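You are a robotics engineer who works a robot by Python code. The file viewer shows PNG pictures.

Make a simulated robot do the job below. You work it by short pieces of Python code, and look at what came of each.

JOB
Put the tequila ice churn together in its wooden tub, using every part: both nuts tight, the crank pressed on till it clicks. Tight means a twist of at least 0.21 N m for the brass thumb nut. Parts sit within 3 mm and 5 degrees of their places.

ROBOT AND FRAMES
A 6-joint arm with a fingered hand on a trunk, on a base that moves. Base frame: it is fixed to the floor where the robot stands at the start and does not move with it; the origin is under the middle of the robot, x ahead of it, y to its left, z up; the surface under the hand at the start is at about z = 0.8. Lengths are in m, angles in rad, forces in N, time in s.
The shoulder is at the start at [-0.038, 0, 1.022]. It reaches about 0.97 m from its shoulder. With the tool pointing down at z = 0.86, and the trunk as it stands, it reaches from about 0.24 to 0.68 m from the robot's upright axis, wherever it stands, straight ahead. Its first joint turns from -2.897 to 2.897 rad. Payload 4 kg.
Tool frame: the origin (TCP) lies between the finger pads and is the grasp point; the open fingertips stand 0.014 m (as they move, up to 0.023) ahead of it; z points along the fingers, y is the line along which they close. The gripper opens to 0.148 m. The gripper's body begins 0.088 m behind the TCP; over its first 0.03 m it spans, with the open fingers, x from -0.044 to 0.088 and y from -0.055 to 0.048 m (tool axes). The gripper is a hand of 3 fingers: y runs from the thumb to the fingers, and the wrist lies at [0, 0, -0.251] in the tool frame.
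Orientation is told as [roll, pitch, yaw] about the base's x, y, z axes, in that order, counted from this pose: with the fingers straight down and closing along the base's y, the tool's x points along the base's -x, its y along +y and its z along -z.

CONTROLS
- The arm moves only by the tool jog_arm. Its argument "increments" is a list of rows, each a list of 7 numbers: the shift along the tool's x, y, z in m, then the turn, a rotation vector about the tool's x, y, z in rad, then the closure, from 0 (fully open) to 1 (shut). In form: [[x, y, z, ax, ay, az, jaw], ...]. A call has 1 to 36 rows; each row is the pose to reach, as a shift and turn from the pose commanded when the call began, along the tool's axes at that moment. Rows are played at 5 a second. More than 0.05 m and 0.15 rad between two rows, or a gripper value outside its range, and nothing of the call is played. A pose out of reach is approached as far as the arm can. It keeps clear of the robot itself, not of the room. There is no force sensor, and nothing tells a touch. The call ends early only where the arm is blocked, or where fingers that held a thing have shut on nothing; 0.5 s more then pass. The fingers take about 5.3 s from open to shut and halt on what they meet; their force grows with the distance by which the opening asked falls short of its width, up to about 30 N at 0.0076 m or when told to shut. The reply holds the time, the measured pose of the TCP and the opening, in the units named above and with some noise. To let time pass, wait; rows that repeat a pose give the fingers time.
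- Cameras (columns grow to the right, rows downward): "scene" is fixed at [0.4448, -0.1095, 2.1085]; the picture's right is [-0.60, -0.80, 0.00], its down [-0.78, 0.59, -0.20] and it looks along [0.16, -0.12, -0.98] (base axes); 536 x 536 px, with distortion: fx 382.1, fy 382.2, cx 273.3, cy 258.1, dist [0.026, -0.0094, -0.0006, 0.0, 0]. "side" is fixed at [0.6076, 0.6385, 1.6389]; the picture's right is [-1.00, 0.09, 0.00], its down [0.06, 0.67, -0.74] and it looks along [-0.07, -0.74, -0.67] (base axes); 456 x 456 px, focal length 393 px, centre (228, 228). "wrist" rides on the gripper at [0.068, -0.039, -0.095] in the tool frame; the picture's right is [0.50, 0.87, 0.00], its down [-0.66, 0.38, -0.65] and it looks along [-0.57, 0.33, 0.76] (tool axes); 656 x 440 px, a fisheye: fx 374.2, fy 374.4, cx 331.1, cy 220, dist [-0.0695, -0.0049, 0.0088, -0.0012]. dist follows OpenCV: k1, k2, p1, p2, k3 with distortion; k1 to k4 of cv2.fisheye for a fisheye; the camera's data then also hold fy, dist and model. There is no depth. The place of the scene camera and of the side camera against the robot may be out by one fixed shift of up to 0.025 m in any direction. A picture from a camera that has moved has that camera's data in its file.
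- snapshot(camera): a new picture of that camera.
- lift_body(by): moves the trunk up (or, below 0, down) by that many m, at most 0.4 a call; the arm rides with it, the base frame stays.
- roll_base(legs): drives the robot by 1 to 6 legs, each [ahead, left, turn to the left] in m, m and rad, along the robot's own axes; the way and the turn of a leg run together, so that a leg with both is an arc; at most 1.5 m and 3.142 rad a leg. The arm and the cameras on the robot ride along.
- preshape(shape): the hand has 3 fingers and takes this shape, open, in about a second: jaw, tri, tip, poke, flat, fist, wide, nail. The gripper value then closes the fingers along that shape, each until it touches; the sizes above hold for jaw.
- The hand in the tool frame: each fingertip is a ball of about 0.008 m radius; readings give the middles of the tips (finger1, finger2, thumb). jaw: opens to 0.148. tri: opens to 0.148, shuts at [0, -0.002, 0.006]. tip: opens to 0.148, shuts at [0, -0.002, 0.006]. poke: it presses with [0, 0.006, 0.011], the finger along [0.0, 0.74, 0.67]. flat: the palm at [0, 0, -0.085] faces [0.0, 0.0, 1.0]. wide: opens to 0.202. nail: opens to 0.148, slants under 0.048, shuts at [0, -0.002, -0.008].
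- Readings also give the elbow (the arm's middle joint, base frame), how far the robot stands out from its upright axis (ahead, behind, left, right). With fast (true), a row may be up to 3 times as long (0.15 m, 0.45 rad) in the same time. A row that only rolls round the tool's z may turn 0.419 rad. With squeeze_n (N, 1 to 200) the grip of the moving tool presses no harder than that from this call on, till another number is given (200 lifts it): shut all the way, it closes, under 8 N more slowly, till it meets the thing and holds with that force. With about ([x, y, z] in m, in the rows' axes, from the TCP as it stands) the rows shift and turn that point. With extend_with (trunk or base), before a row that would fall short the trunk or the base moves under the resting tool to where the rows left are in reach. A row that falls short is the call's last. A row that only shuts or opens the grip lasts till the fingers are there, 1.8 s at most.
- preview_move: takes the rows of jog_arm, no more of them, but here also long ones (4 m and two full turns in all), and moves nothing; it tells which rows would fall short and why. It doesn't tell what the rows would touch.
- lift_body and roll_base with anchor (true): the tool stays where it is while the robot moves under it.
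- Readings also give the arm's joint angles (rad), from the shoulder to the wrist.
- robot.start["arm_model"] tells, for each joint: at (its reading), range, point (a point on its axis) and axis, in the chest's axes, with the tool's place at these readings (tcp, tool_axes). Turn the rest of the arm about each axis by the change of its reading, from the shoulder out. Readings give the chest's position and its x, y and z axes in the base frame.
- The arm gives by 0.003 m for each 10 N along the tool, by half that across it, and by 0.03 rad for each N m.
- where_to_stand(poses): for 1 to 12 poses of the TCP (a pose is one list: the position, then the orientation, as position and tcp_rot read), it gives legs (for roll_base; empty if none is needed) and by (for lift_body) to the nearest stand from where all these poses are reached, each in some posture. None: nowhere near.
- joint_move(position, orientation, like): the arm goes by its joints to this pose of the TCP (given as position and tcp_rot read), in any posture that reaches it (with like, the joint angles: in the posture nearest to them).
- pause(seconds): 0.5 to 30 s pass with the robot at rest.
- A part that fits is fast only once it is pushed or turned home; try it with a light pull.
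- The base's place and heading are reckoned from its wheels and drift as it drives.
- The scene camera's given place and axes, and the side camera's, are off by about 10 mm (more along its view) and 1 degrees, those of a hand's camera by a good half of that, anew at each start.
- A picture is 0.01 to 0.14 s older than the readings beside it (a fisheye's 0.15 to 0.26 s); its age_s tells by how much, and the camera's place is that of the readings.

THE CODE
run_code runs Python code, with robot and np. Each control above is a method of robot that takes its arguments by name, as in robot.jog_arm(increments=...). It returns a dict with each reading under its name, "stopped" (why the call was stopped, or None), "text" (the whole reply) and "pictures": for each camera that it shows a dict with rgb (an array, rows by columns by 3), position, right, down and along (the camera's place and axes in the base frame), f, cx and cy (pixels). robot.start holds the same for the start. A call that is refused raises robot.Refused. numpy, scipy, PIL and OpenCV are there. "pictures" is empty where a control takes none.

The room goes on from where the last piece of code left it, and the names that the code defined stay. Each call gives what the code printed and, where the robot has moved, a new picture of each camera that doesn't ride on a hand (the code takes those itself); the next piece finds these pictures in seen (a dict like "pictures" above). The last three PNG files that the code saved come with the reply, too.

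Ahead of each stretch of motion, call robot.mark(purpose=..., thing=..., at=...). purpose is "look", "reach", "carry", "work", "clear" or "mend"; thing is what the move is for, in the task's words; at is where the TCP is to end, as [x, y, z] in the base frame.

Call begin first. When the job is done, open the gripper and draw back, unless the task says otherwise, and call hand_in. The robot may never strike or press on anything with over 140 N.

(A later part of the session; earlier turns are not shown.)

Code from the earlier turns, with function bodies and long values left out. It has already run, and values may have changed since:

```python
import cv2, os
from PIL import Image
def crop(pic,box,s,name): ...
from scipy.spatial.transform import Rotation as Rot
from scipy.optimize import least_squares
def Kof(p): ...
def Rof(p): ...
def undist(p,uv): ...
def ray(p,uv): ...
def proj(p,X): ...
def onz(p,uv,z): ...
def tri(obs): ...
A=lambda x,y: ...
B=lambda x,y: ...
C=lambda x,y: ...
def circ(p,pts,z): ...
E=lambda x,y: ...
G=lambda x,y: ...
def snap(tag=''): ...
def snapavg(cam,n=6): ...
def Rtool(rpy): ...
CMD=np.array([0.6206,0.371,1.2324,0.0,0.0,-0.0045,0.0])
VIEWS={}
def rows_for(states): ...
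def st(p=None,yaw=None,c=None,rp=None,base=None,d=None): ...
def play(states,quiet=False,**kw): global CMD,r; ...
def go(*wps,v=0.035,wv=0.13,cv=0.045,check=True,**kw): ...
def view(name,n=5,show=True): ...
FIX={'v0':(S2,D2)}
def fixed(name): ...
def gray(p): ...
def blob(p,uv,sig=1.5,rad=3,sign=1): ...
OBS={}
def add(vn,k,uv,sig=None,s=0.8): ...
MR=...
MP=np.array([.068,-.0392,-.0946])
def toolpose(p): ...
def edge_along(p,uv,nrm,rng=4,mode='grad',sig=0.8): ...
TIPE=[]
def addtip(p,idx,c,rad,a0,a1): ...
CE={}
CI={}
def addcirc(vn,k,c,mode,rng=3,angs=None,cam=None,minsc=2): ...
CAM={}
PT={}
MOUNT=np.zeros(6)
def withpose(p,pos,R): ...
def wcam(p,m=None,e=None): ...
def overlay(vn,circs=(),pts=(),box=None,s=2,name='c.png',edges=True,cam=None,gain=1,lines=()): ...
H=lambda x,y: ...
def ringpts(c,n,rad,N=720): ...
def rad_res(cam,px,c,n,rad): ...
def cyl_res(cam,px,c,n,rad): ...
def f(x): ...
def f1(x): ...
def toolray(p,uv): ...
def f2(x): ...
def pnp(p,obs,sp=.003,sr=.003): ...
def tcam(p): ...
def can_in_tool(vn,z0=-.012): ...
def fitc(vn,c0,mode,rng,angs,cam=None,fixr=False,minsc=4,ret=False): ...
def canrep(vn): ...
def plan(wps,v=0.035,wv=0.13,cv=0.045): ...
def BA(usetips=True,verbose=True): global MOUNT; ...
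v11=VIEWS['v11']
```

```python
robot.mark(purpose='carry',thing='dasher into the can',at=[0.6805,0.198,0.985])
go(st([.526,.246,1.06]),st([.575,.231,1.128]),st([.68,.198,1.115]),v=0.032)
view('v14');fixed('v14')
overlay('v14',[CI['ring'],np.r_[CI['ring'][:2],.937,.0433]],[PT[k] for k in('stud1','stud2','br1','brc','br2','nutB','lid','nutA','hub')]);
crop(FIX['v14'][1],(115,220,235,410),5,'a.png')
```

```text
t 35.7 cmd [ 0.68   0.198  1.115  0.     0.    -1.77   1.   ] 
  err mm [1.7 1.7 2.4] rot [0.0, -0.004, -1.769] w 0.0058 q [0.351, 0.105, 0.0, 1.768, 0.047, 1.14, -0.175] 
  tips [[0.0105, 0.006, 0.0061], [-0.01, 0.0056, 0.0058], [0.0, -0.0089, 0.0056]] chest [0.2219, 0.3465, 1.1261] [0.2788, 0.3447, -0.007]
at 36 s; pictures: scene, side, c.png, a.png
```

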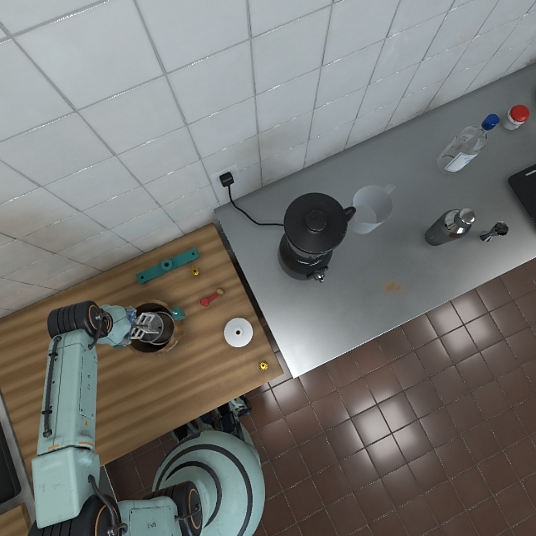

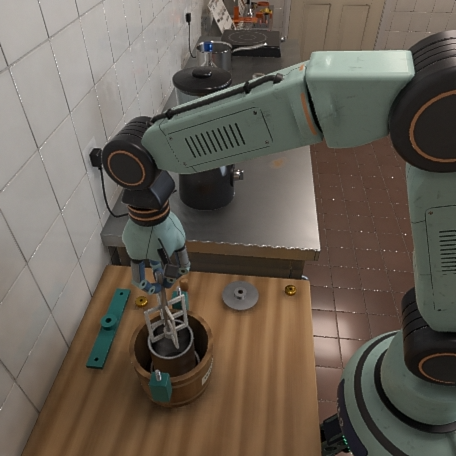

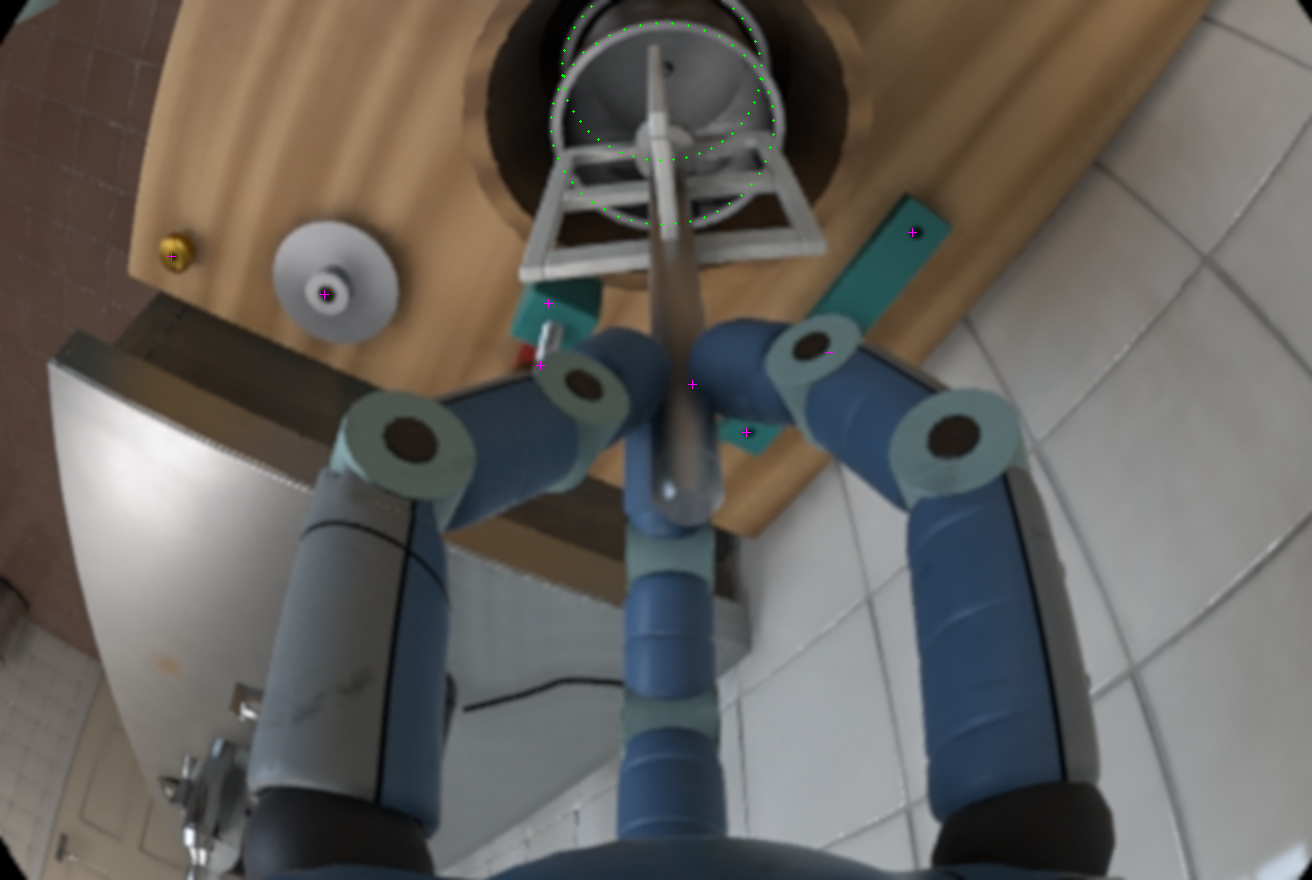

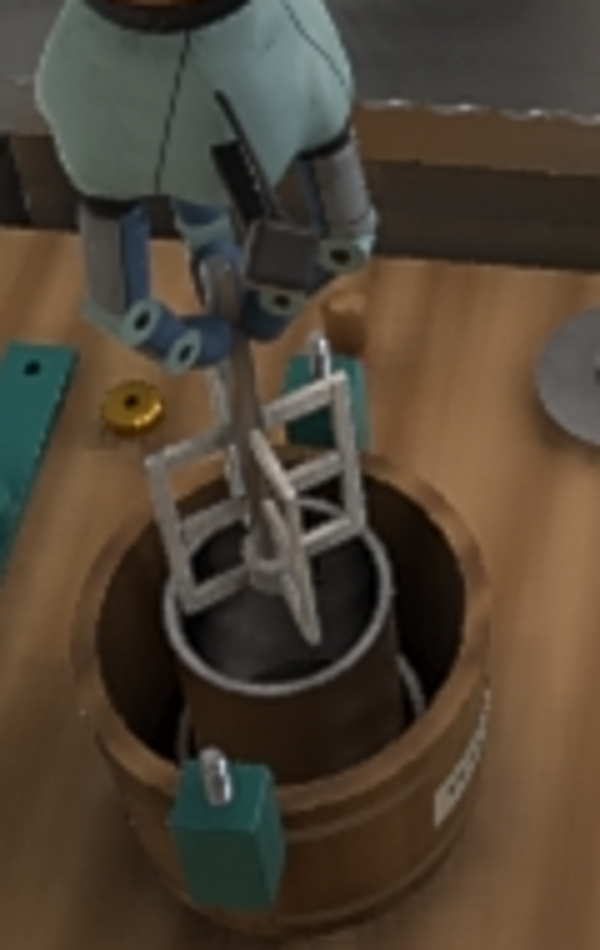

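```python
ims=[np.array(Image.fromarray(VIEWS[v]['rgb']).crop((255,10,420,145)).resize((165*4,135*4),Image.BICUBIC)) for v in('v12','v14')]
Image.fromarray(np.hstack(ims)).save('a.png')
for k,uv,sg in[('nutA',(173,255),1.5),('lid',(327,295),2.8),('br1',(748,433),1.8),('br2',(915,233),2)]: add('v14',k,C(*uv),sg)
add('v14','t1',C(1208,258));add('v14','t3',C(1036,443))
for k,uv,sg in[('lid',(507,583),2.8),('nutA',(283,516),1.8),('stud1',(901,824),None)]: add('v13',k,C(*uv),sg)
for k,uv,sg in[('lid',(507,583),2.8),('shaft',(675,488),None),('stud1',(901,823),None)]: add('v12',k,C(*uv),sg)
cr=np.r_[CI['ring'][:2],.937,.0433]
addcirc('v14','can3',cr,'ridge',2.5,angs=np.r_[20:200:8,250:275:8,305:335:8],cam=wcam(VIEWS['v14']))
addcirc('v10','can3',cr,'ridge',4)
addcirc('v11','can3',cr,'ridge',3,angs=np.r_[170:300:8])
VIEWS['D11']=FIX['v11'][1];VIEWS['S11']=FIX['v11'][0]
CE[('D','can3')]=addcirc('D11',None,cr,'ridge',2,cam=CAM['D']);CE[('S','can3')]=addcirc('S11',None,cr,'ridge',1.5,cam=CAM['S'])
BA()
for v in('v12','v14'): print(CAM[v]['position'],VIEWS[v]['cmd'][:3])
```

```text
D [ 1.7  8.8 -6.7 -0.   3.5 -0.9] {}
S [-11.4  20.9  -1.3  -1.1  -3.1   0.1] {}
W0 [-0.  -0.   0.4  0.4 -0.3 -0.1] {'stud1': [-0.6, 0.9], 'stud2': [-0.4, 2.7], 'shaft': [0.3, 1.1]}
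W1 [ 2.   1.  -0.   1.1  0.5  0.6] {'stud2': [0.1, 2.4]}
v0 [ 0.6 -0.3  0.2 -0.5 -1.  -0.5] {'stud2': [0.4, -1.4], 't2': [-1.1, 0.6]}
v1 [-1.5  0.7 -0.   2.7  2.4  2.4] {'shaft': [-0.9, 0.5]}
v10 [ 1.1 -1.9 -4.2 -1.4 -3.3 -0.1] {'stud2': [-0.2, -0.9], 'shaft': [0.9, -0.5]}
v11 [ 0.3  0.  -0.3  0.2  0.   0.1] {'stud2': [-0.4, 1.0]}
v12 [ 0.1  0.1 -0.5  0.2 -0.2  0.9] {'stud1': [0.0, -0.8]}
v13 [ 0.1  0.   0.1  0.1 -0.2  0. ] {}
v14 [-0.7 -0.2  0.1 -0.5  0.5 -0.8] {'t3': [0.0, 1.7]}
v2 [-2.9  0.7  2.4 -0.6  2.7  3.7] {'t3': [0.3, -1.4]}
v4 [-0.7  0.6  2.1  0.8  0.1  0.7] {'stud1': [-0.3, 1.6]}
v2 can 36 med 0.42; v10 ring 22 med 0.32; v10 can3 36 med 0.4; 
cost 99.25456585276535 mount [ 0.0038 -0.0051 -0.0085 -0.0068  0.0026 -0.0058  0.0025  0.0022 -0.0065  0.0088] 
sd [0.0003 0.0003 0.0005 0.0014 0.0018 0.002  0.0017 0.0019 0.0024 0.0002]
br1 [ 0.8255 -0.0323  0.8091]; br2 [0.8621 0.1549 0.8106]; brc [0.8432 0.0607 0.8258]; hub [0.6631 0.032  0.8166]; lid [ 0.514  -0.0004  0.8205]; nutA [ 0.3795 -0.0033  0.8134]; nutB [ 0.7716 -0.0022  0.8128]; shaft [0.5188 0.2486 0.9831]; stud1 [0.6626 0.1047 0.9826]; stud2 [0.6995 0.291  0.9826]; t1 [0.9687 0.2574 0.9319]; t2 [1.0041 0.4089 0.9264]; t3 [0.9389 0.1055 0.9313]; tbr [ 0.8796 -0.1466  0.8001]; 
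can [0.8664 0.2717 0.9219 0.0434]
can3 [0.6813 0.1981 0.9383 0.0434]
ring [0.6812 0.198  0.8298 0.052 ]
[0.4889 0.3281 1.0691] [0.5182 0.2483 0.965 ]
[0.6512 0.2777 1.2192] [0.68  0.198 1.115]
at 36 s; pictures: a.png
```

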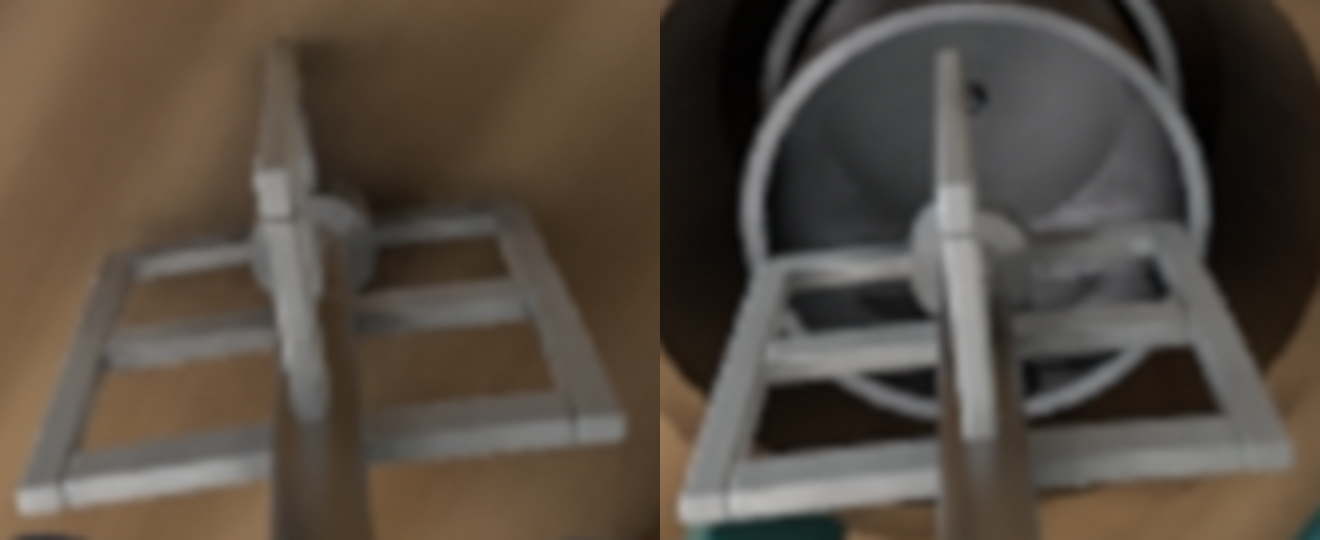

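```python
ub=proj(CAM['v12'],np.r_[PT['shaft'][:2],.802])+[-.75,2.9]
fb=onz(CAM['v14'],ub,.952); top=onz(CAM['v14'],C(688,502),.9831+.15); print(fb,top)
d=CI['can3'][:2]-fb[:2];print(d); assert np.abs(d).max()<.005
xy=CMD[:2]+d
go(st(np.r_[xy,1.106]),st(np.r_[xy,1.0]),v=0.022)
view('v15');fixed('v15')
c=fitc('v15',np.r_[CI['can3'][:3],.042],'up',4,np.r_[0:220:5]);print(c,onz(wcam(VIEWS['v15']),ub,.837))
overlay('v15',[CI['can3']],[onz(wcam(VIEWS['v15']),ub,.837),np.r_[CI['can3'][:2],.837]],box=(200,20,480,280),s=4,gain=1.3);
```

```text
[0.681  0.1953 0.952 ] [0.6842 0.1955 1.1331]
[0.0003 0.0028]
t 37.9 cmd [ 0.6803  0.2008  1.      0.      0.     -1.77    1.    ] 
  err mm [ 0.7  1.9 -0.4] rot [0.0, -0.004, -1.769] w 0.0056 q [0.33, 0.246, 0.0, 1.939, 0.056, 0.829, -0.173] 
  tips [[0.0105, 0.006, 0.0061], [-0.01, 0.0056, 0.0058], [0.0, -0.0089, 0.0056]] chest [0.2219, 0.3465, 1.1261] [0.2788, 0.3447, -0.007]
(array([0.6811, 0.1981, 0.9383, 0.0413]), 43, 0.04) [0.6814 0.1987 0.837 ]
at 38 s; pictures: scene, side, c.png
```

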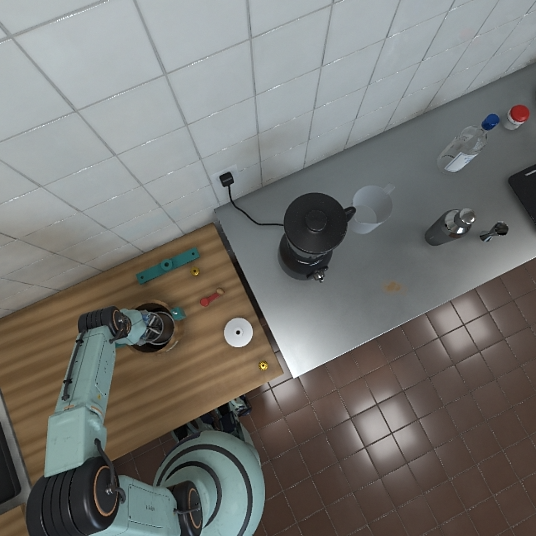

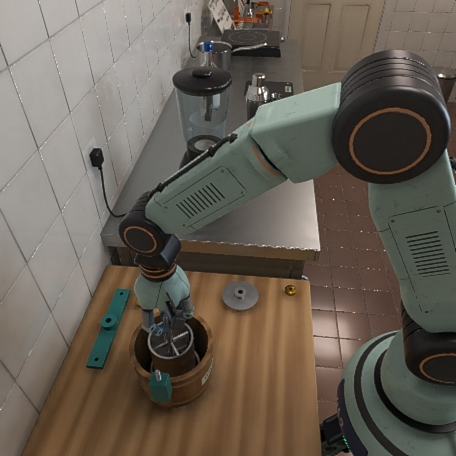

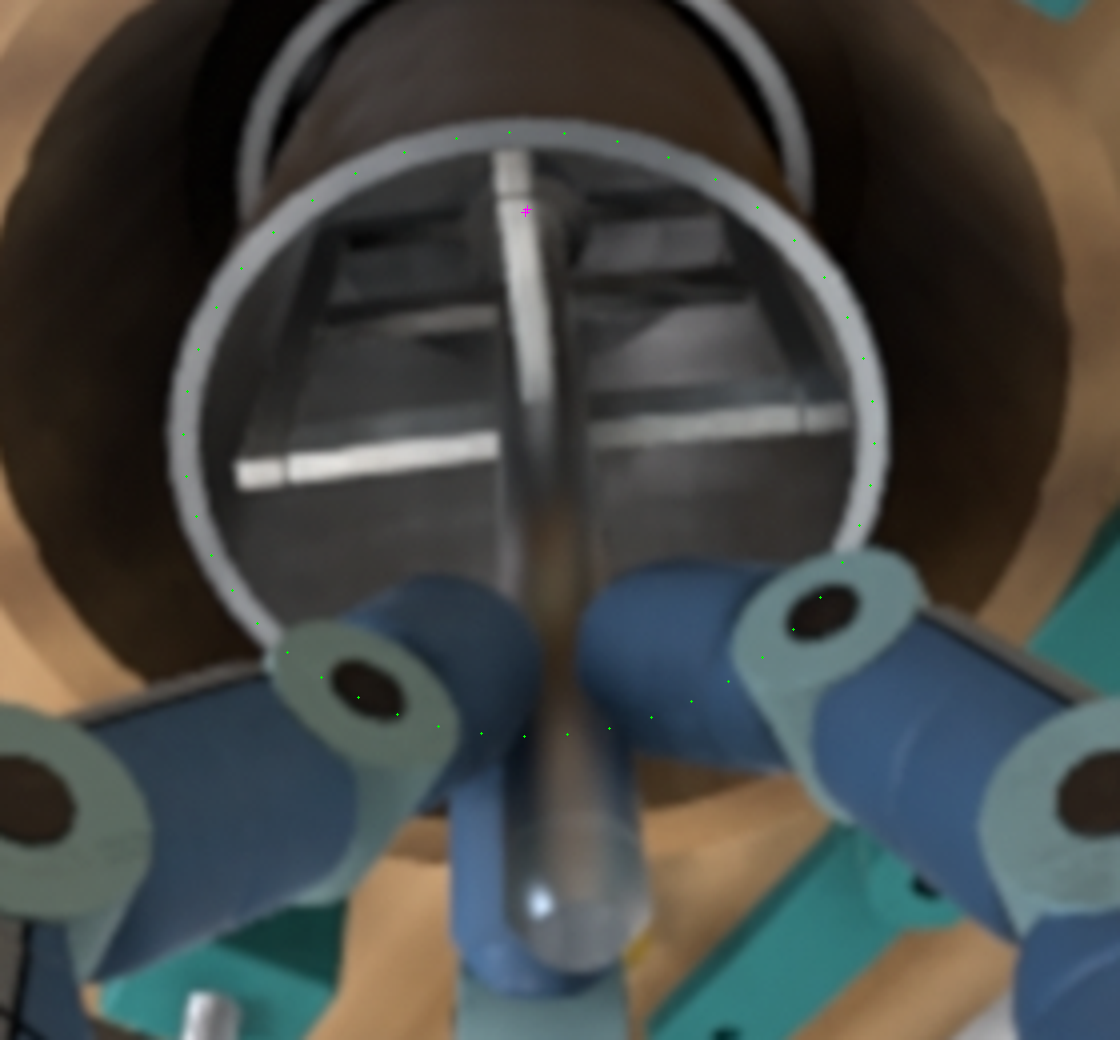

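```python
go(st([.680,.2004,.9835]),v=0.007)
view('v16');print(toolpose(VIEWS['v16'])[0]-CMD[:3])
overlay('v16',[CI['can3']],[np.r_[CI['can3'][:2],.822]],box=(200,20,480,280),s=4,gain=1.3);
```

```text
t 39.2 cmd [ 0.68    0.2004  0.9835  0.      0.     -1.77    1.    ] 
  err mm [ 1.5 -1.2  0.8] rot [0.0, -0.004, -1.769] w 0.0056 q [0.332, 0.272, 0.0, 1.951, 0.058, 0.791, -0.178] 
  tips [[0.0105, 0.006, 0.0061], [-0.01, 0.0056, 0.0058], [0.0, -0.0089, 0.0056]] chest [0.2219, 0.3465, 1.1261] [0.2788, 0.3447, -0.007]
[ 0.0009 -0.0015  0.0001]
at 39 s; pictures: scene, side, c.png
```

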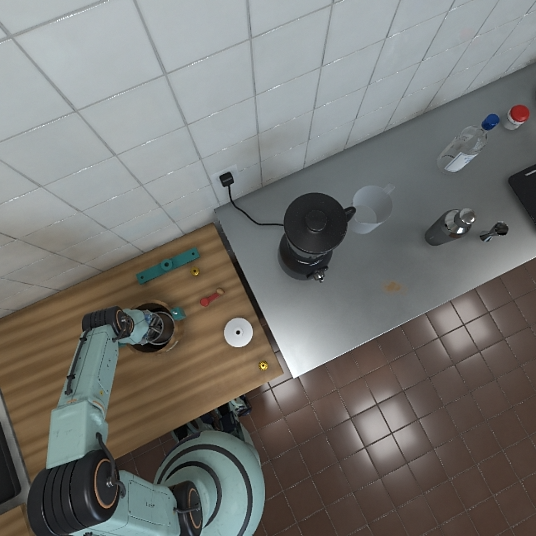

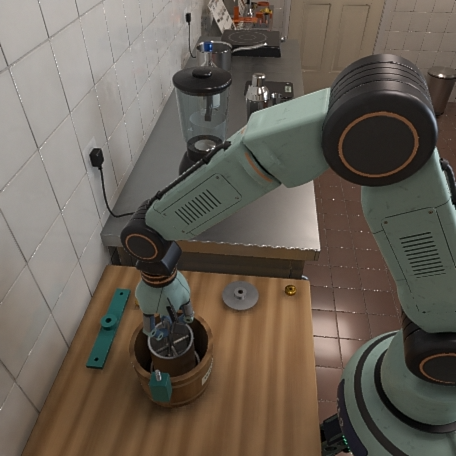

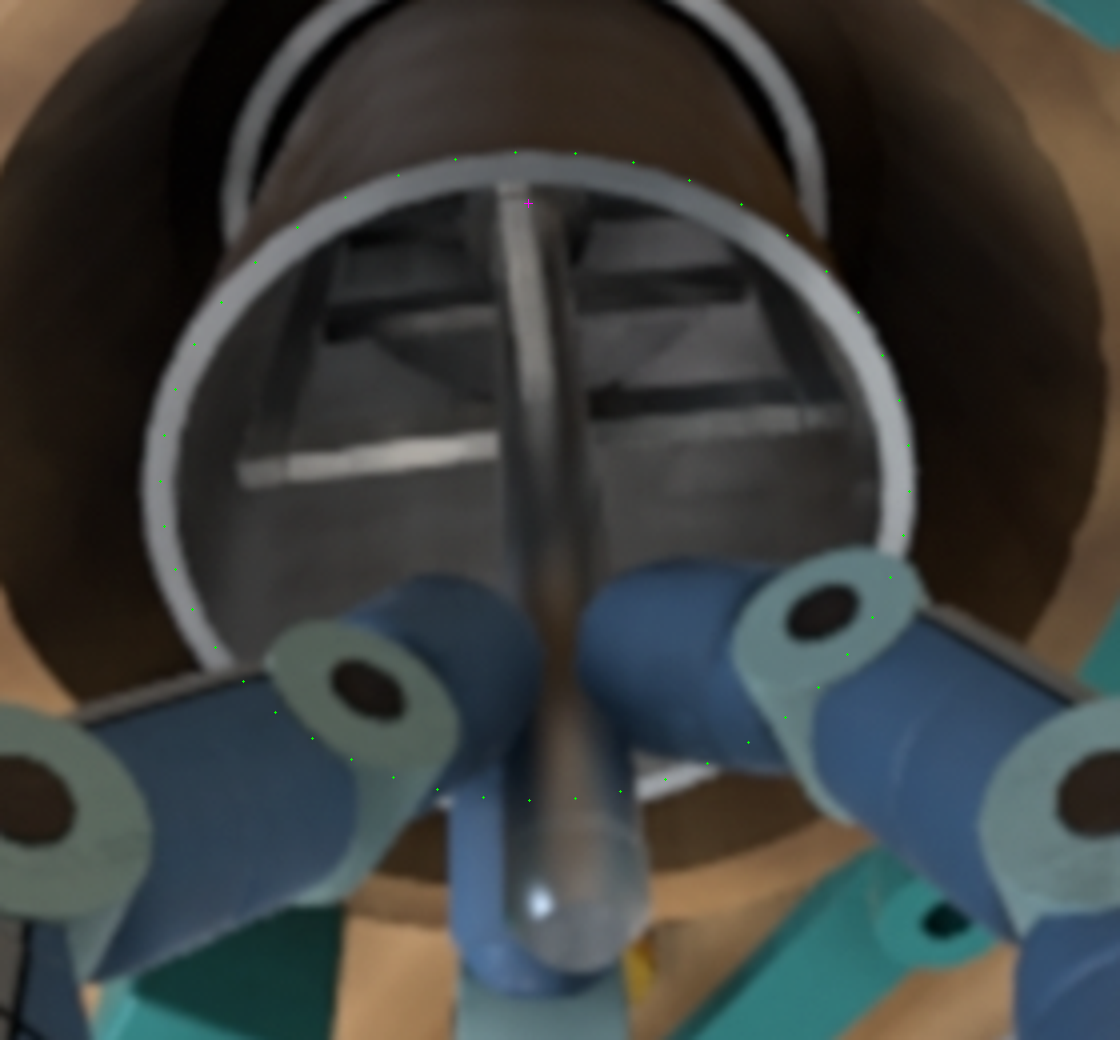

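```python
play([st([.6797,.2004,.9808]),st([.6797,.2004,.9805])])
view('v17');print(toolpose(VIEWS['v17'])[0]-CMD[:3])
def flow(a,b,box):
    x0,y0,x1,y1=box; ga=gray(VIEWS[a]).astype(np.float32); gb=gray(VIEWS[b]).astype(np.float32)
    M=np.array([[1,0,x0],[0,1,y0]],np.float32)
    cc,M=cv2.findTransformECC(ga[y0:y1,x0:x1],gb,M,cv2.MOTION_TRANSLATION,(3,100,1e-6),None,3)
    return np.round(M[:,2]-[x0,y0],2),round(cc,3)
print('shaft',flow('v16','v17',(330,238,345,255)),'blade',flow('v16','v17',(255,128,290,148)))
for v in('v15','v16','v17'):
    VIEWS[v]['wt']=[0,0,1.];print(fitc(v,np.r_[CI['can3'][:3],.0413],'up',5,np.r_[10:210:5]))
overlay('v17',[CI['can3']],[np.r_[CI['can3'][:2],.822]],box=(200,20,480,280),s=4,gain=1.3);
```

```text
t 39.8 cmd [ 0.6797  0.2004  0.9805  0.      0.     -1.77    1.    ] 
  err mm [ 1.  -0.8  2.7] rot [0.002, -0.004, -1.769] w 0.006 q [0.332, 0.272, 0.0, 1.955, 0.058, 0.785, -0.178] 
  tips [[0.0105, 0.006, 0.0061], [-0.0093, 0.0057, 0.0051], [0.0, -0.0089, 0.0056]] chest [0.2216, 0.3465, 1.1261] [0.2788, 0.3447, -0.007]
[ 0.0012 -0.0013  0.002 ]
shaft (array([-0.87,  0.82]), 0.986) blade (array([ 0.94, -0.48]), 0.985)
(array([0.6807, 0.1978, 0.9383, 0.0414]), 39, 0.05)
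(array([0.6801, 0.1981, 0.9383, 0.0412]), 39, 0.07)
(array([0.68  , 0.2002, 0.9383, 0.0406]), 39, 0.04)
at 40 s; pictures: scene, side, c.png
```

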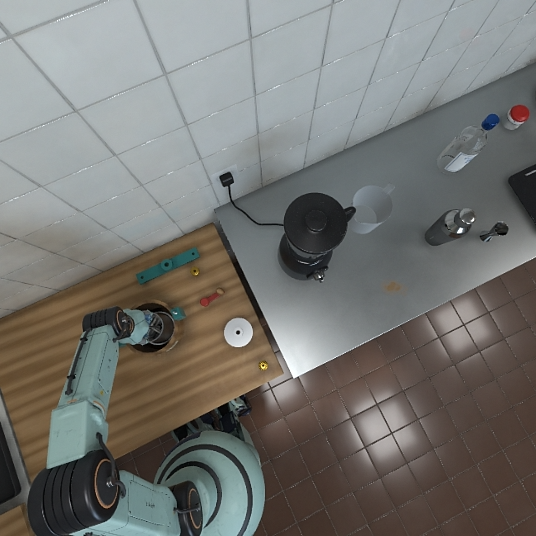

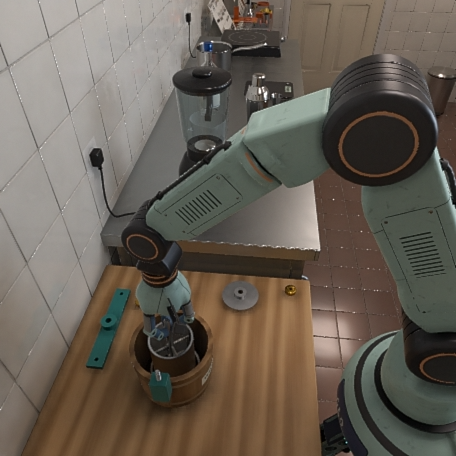

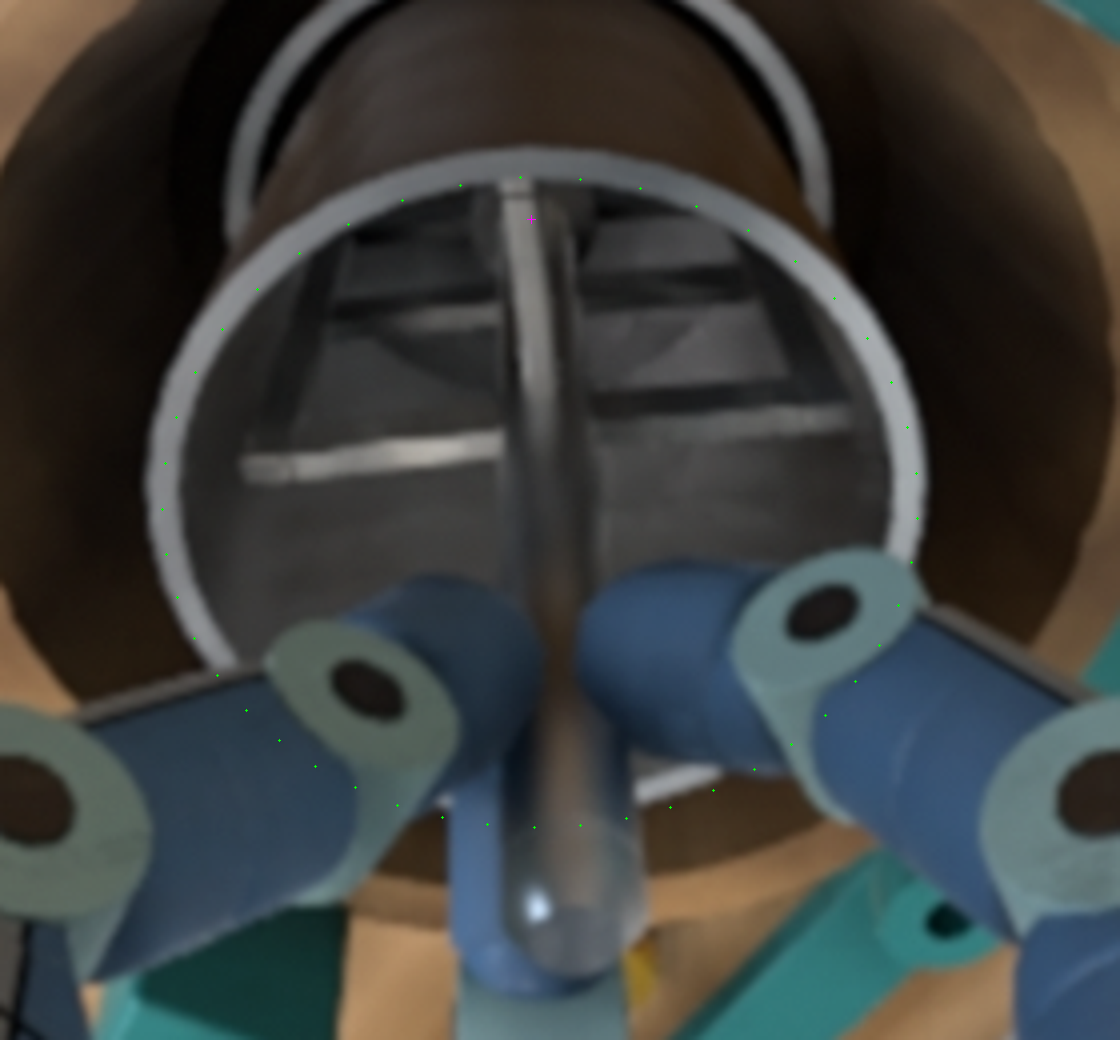

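```python
def zoomat(vn,X,half,s,gain=1,**kw):
    q=CAM[vn] if vn in CAM else wcam(VIEWS[vn]);u=proj(q,X).round().astype(int)
    return overlay(vn,box=(int(u[0]-half),int(u[1]-half),int(u[0]+half),int(u[1]+half)),s=s,name=None,gain=gain,edges=False,**kw)
def multic(c0,specs,rng=4,it=2,fixxy=False):
    c=np.array(c0,float)
    for i in range(it):
        E=[(CAM[v] if v in CAM else wcam(VIEWS[v]),v,m,a) for v,m,a in specs]
        E=[(q,addcirc(v,None,c,m,rng if i==0 else 2,angs=a,cam=q)) for q,v,m,a in E]
        f=lambda x:np.concatenate([rad_res(q,e,x[:3],np.array([0,0,1.]),x[3])/np.linalg.norm(q['position']-x[:3])*375 for q,e in E if len(e)]+[(x[:2]-np.array(c0[:2]))*(1e5 if fixxy else 0)])
        s=least_squares(f,c,loss='cauchy',f_scale=.4,x_scale=.001);c=s.x
    return c,round(float(np.median(np.abs(s.fun))),2)
bl=[1,0,-1.]
L=multic(np.r_[PT['lid'][:2],.808,.047],[(v,bl,None) for v in('v11','v12','v14','S','D','W0','W1')]);print('lid disc',L)
Hh=multic(np.r_[PT['lid'],.014],[('v14','down',None),('v11','down',np.r_[20:200:10]),('v12','down',np.r_[20:200:10])],2.5);print('lid hub',Hh)
ims=[zoomat('v12',PT['lid'],50,5,circs=[L[0],Hh[0]]),zoomat('v14',PT['lid'],50,5,circs=[L[0],Hh[0]]),zoomat('v12',PT['hub'],50,5,pts=[PT['hub']])]
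ims2=[zoomat('v13',PT['nutA'],25,10,1.3,pts=[PT['nutA']]),zoomat('v2',PT['nutB'],25,10,1.3,pts=[PT['nutB']]),zoomat('v3',PT['brc'],50,5,1.5,pts=[PT['brc']])]
Image.fromarray(np.vstack([np.hstack(ims),np.hstack(ims2)])).save('a.png')
```

```text
lid disc (array([ 0.5144, -0.0004,  0.808 ,  0.0484]), 0.21)
lid hub (array([0.5144, 0.0003, 0.8213, 0.016 ]), 0.2)
at 40 s; pictures: a.png
```

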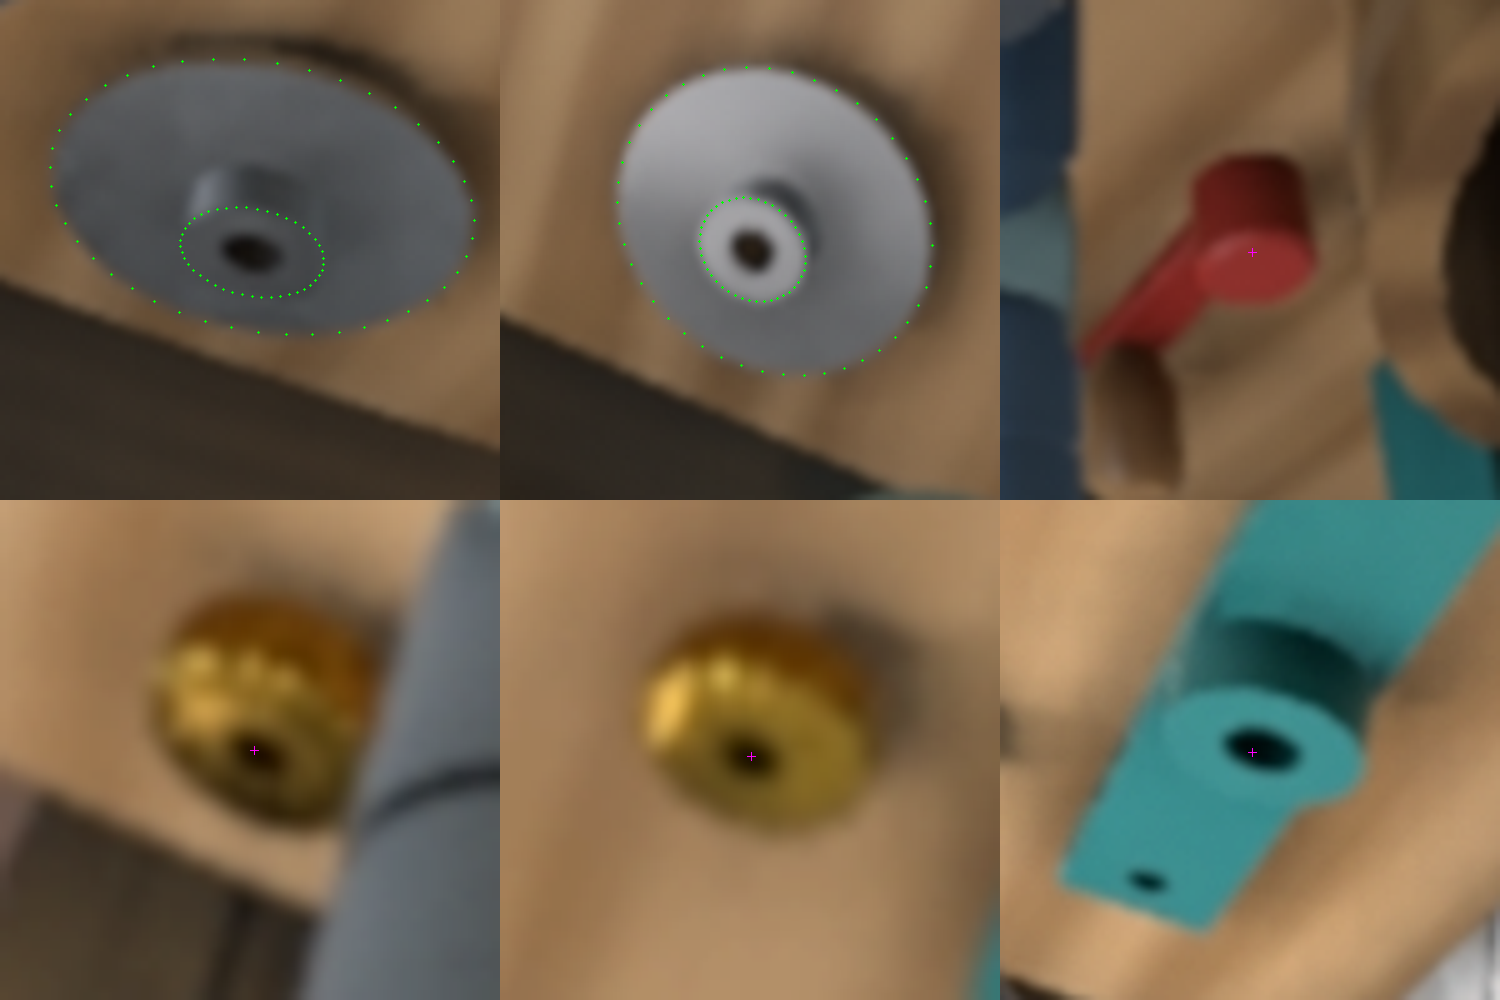

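```python
BIAS=np.array([.0006,.0003,.0003]); RB=Rot.from_rotvec([0.0003,-.0037,.001]).as_matrix()
def toolpose(p):
    Rc=Rof(p)@MR.T; pc=p['position']-Rc@MP
    Rm=Rtool(p['cmd'][3:6]); pm=p['cmd'][:3]
    if 'read' in p: Rr=Rtool(p['read']['tcp_rot']); pr=np.array(p['read']['position'])
    else: Rr,pr=Rm,pm
    if 'read' in p and p['read']['clock']>10: pm=pm+BIAS; Rm=RB@Rm
    wt=p.get('wt',[.15,.15,.7])
    return wt[0]*pc+wt[1]*pr+wt[2]*pm, Rot.from_matrix([Rc,Rr,Rm]).mean(wt).as_matrix()
for v in('v15','v16','v17'): del VIEWS[v]['wt']
for v in['v6','v11','v12','v13','v14','v15','v16']:
    p=VIEWS[v];Rc=Rof(p)@MR.T;print(v,(p['position']-Rc@MP-p['cmd'][:3])*1e3,(p['read']['position']-p['cmd'][:3])*1e3,Rot.from_matrix(Rc@Rtool(p['cmd'][3:6]).T).as_rotvec()*1e3)
robot.mark(purpose='clear',thing='dasher in the can',at=[0.68,0.2,1.035])
play([st([.6797,.2004,.9825],c=0.98),st([.6797,.2004,.9825],c=0.8)])
view('v18',show=False)
go(st([.6797,.2004,1.035],c=0.68),v=0.03)
view('v19');fixed('v19')
overlay('v19',[CI['can3']],[np.r_[CI['can3'][:2],1.001]]+[PT[k] for k in('stud1','stud2','br1','brc','br2','nutB','lid','nutA','hub')]);
overlay('v18',[CI['can3']],[np.r_[CI['can3'][:2],1.001]],box=(200,20,480,280),s=4,gain=1.3,name='a.png');
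```

```text
v6 [ 1.0545 -0.6766 -0.4478] [1.6 0.8 0. ] [-2.4226  1.1322  2.5933]
v11 [ 0.2308 -1.6312  0.0156] [ 0.6  0.9 -0.5] [-3.0581  0.4922  2.804 ]
v12 [ 0.2347 -0.9892  1.5515] [-0.3  2.   2.3] [-1.469   2.3198  2.4942]
v13 [ 1.1745 -0.7788 -1.0618] [ 0.3  1.7 -0.6] [-3.3431  0.4402  1.9812]
v14 [ 0.6563 -0.7775  0.4795] [1.7 1.7 2.4] [-3.2411  2.4935  1.6578]
v15 [ 0.5941 -1.4227 -0.5985] [ 0.702   1.9442 -0.4   ] [-2.1747  2.4254  2.0552]
v16 [ 0.5557 -2.4552 -0.5588] [ 1.5 -1.2  0.8] [-3.1429 -0.2761  2.1631]
t 41.0 cmd [ 0.6797  0.2004  0.9825  0.      0.     -1.77    0.8   ] 
  err mm [0.7 0.1 0.2] rot [0.0, -0.004, -1.769] w 0.0307 q [0.332, 0.274, 0.0, 1.955, 0.058, 0.784, -0.178] 
  tips [[0.0197, 0.012, 0.0057], [-0.0197, 0.0119, 0.0066], [0.0005, -0.0235, 0.0058]] chest [0.2219, 0.3465, 1.1261] [0.2788, 0.3447, -0.007]
t 42.4 cmd [ 0.6797  0.2004  1.035   0.      0.     -1.77    0.68  ] 
  err mm [1.1 1.7 0.3] rot [0.0, -0.004, -1.769] w 0.0469 q [0.335, 0.19, 0.0, 1.902, 0.052, 0.92, -0.171] 
  tips [[0.0276, 0.0162, 0.0064], [-0.0274, 0.0157, 0.0055], [-0.0001, -0.0314, 0.0063]] chest [0.2219, 0.3466, 1.1261] [0.2788, 0.3447, -0.007]
at 42 s; pictures: scene, side, c.png, a.png
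```

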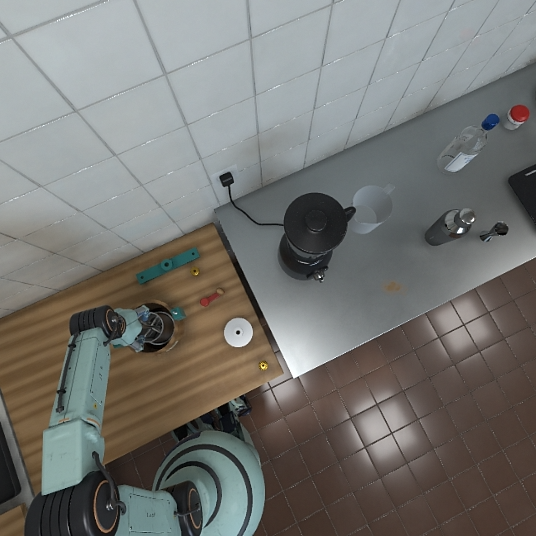

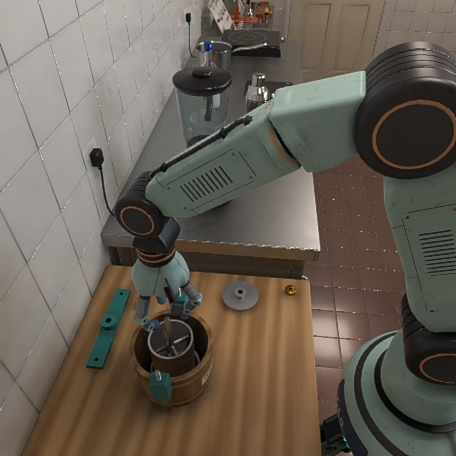

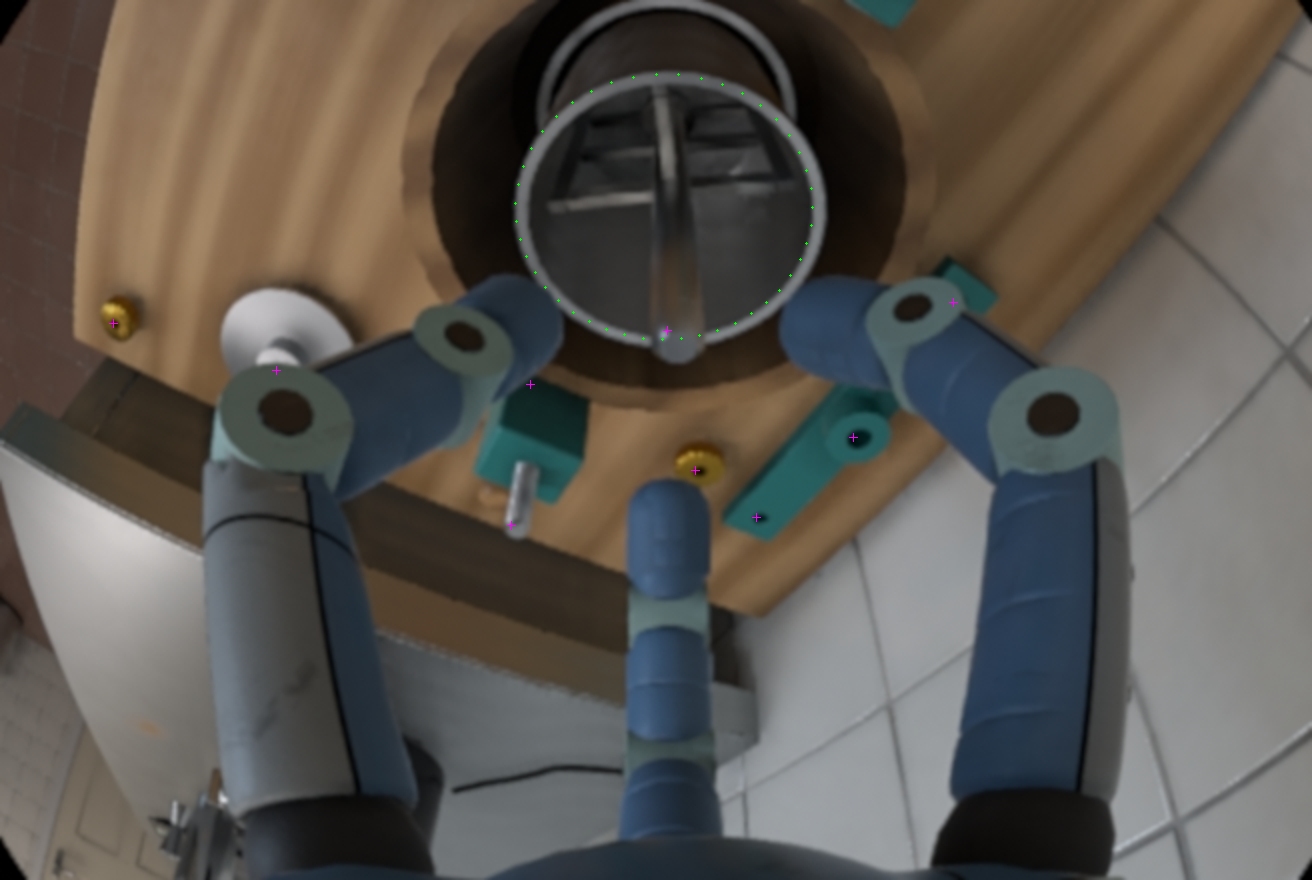

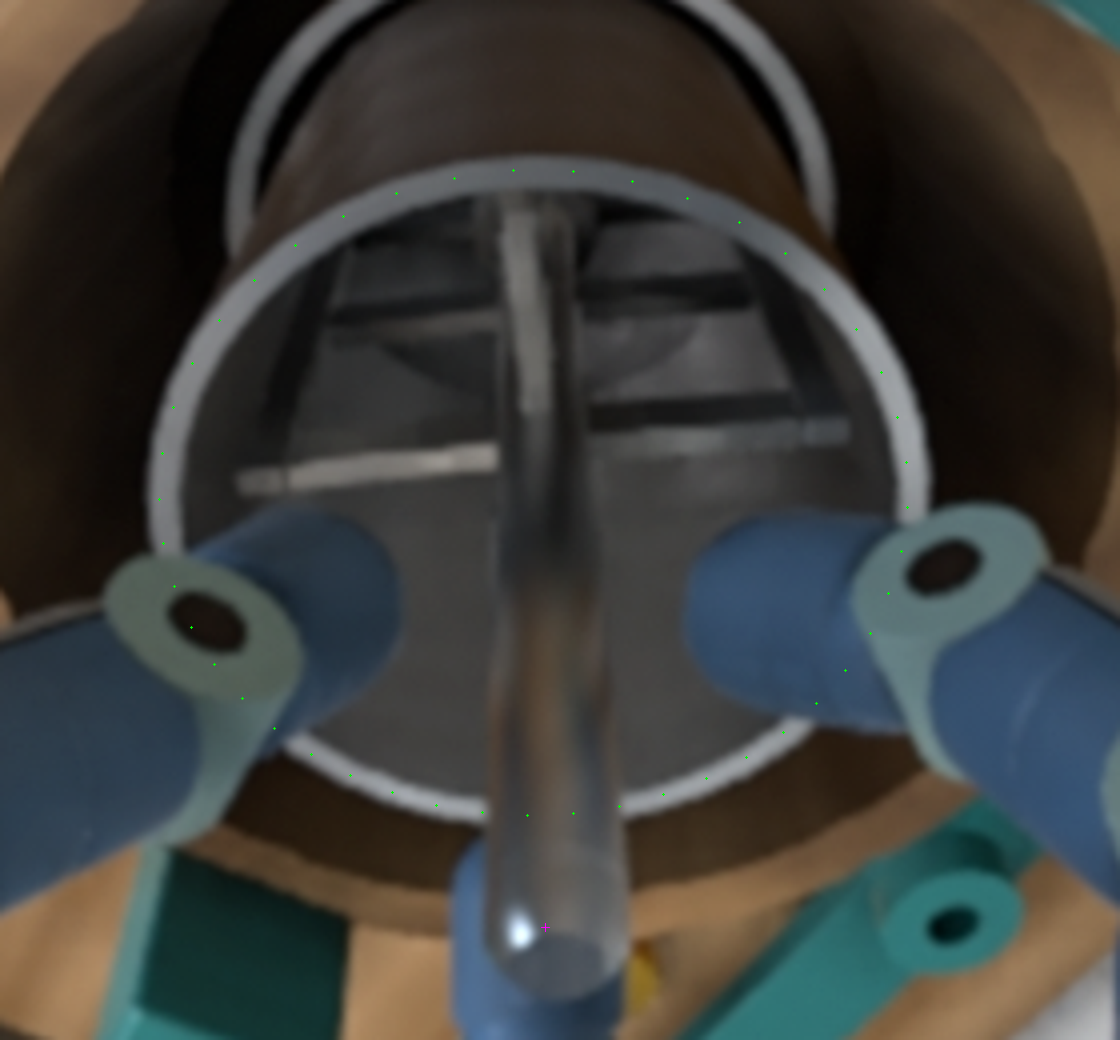

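```python
RB=Rot.from_rotvec([-.003,.001,.0015]).as_matrix(); BIAS=np.array([.0006,-.0002,.0001])
robot.mark(purpose='reach',thing='lid of the can',at=[0.5144,0.0,0.8225])
go(st([.60,.11,1.03],c=0.62),st([.525,.012,.95],c=0.6),st([.514,0.0,.872],c=0.6))
view('v20');fixed('v20')
overlay('v20',[L[0],Hh[0]],[PT[k] for k in('br1','nutB','lid','nutA','hub')]);
```

```text
t 45.7 cmd [ 0.514  0.     0.872  0.     0.    -1.77   0.6  ] 
  err mm [ 1.3  0.7 -0.7] rot [0.0, -0.004, -1.769] w 0.0581 q [0.918, 0.508, 0.0, 2.072, 0.227, 0.489, -0.922] 
  tips [[0.0319, 0.0188, 0.0057], [-0.0317, 0.0182, 0.0066], [0.0, -0.0369, 0.0048]] chest [0.2219, 0.3465, 1.1261] [0.2788, 0.3447, -0.007]
at 46 s; pictures: scene, side, c.png
```

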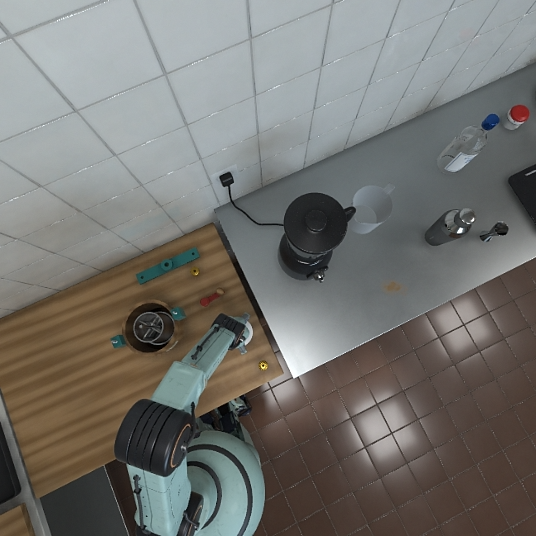

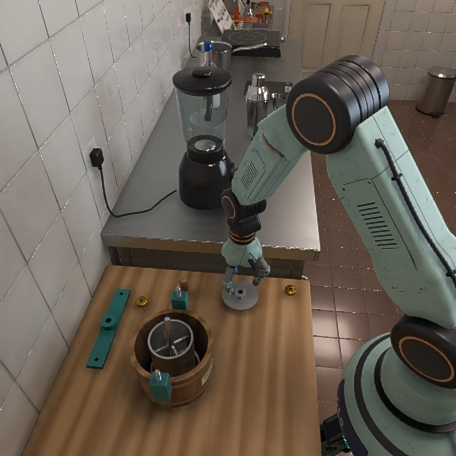

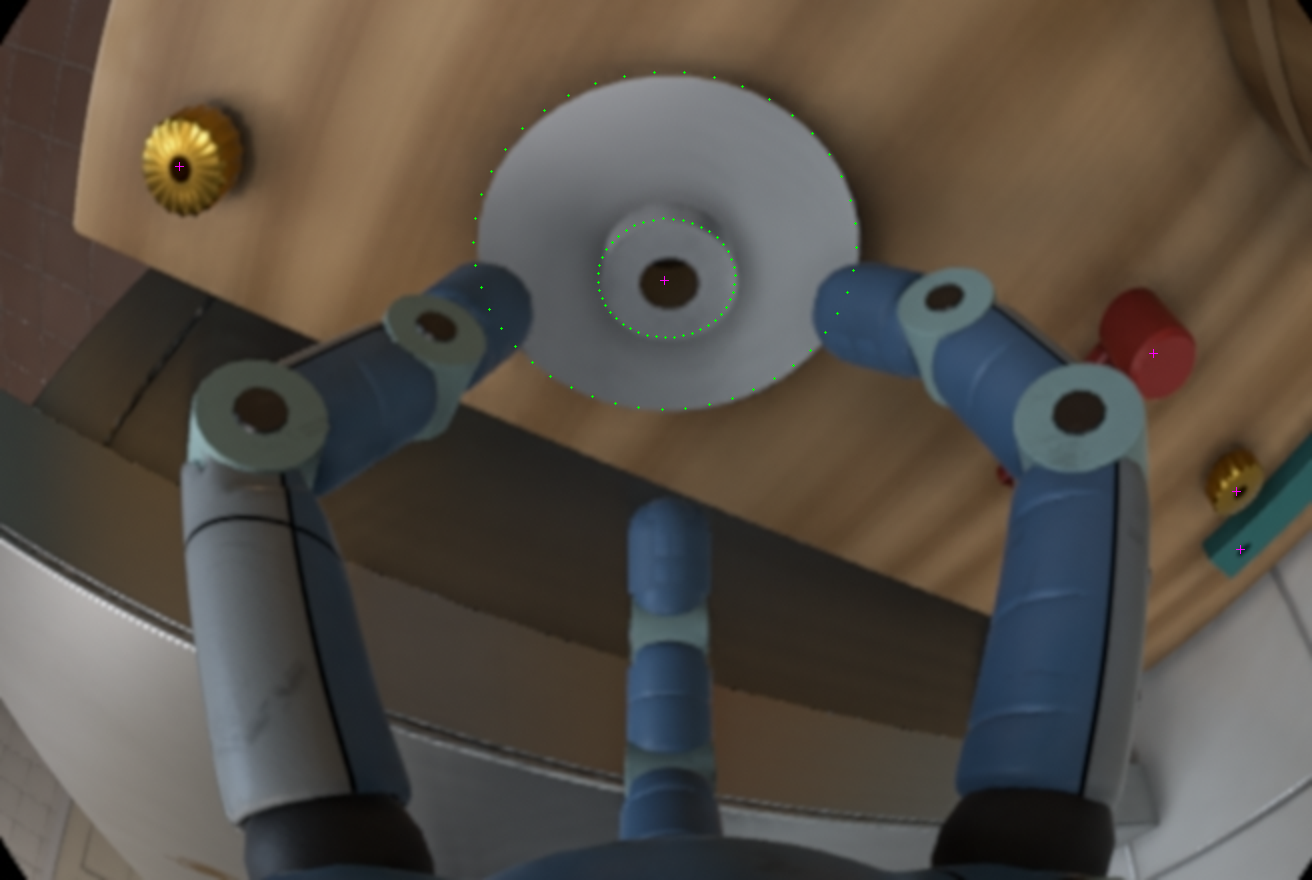

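```python
h=fitc('v20',np.r_[PT['lid'],.0068],'up',4,None);print(h, fitc('v20',L[0],bl,4,None))
for k,uv,sg in[('nutA',(179,169),3),('nutB',(1239,492),1.8),('br1',(1243,549),1.5)]: add('v20',k,C(*uv),sg)
OBS[('v20','lid')]=(proj(wcam(VIEWS['v20']),h[0][:3]),.3)
go(st(np.r_[h[0][:2]-BIAS[:2],.8225],c=0.68),v=0.022)
view('v21')
print(fitc('v21',np.r_[PT['lid'],.0068],'up',5,None))
overlay('v21',[L[0],Hh[0]],[PT[k] for k in('br1','nutB','lid','nutA','hub')]);
```

```text
(array([ 0.5154, -0.0008,  0.8205,  0.0069]), 36, 0.04) (array([ 0.5157, -0.0009,  0.808 ,  0.0485]), 28, 0.12)
t 47.4 cmd [ 0.5148 -0.0006  0.8225  0.      0.     -1.77    0.68  ] 
  err mm [ 0.3 -1.   3.1] rot [0.0, -0.004, -1.769] w 0.048 q [0.906, 0.62, 0.0, 2.059, 0.278, 0.391, -0.965] 
  tips [[0.0276, 0.0147, 0.0048], [-0.028, 0.0168, 0.0052], [0.0006, -0.0307, 0.006]] chest [0.2217, 0.3468, 1.1261] [0.2788, 0.3447, -0.007]
(array([ 0.5147, -0.0007,  0.8205,  0.0069]), 36, 0.04)
at 47 s; pictures: scene, side, c.png
```

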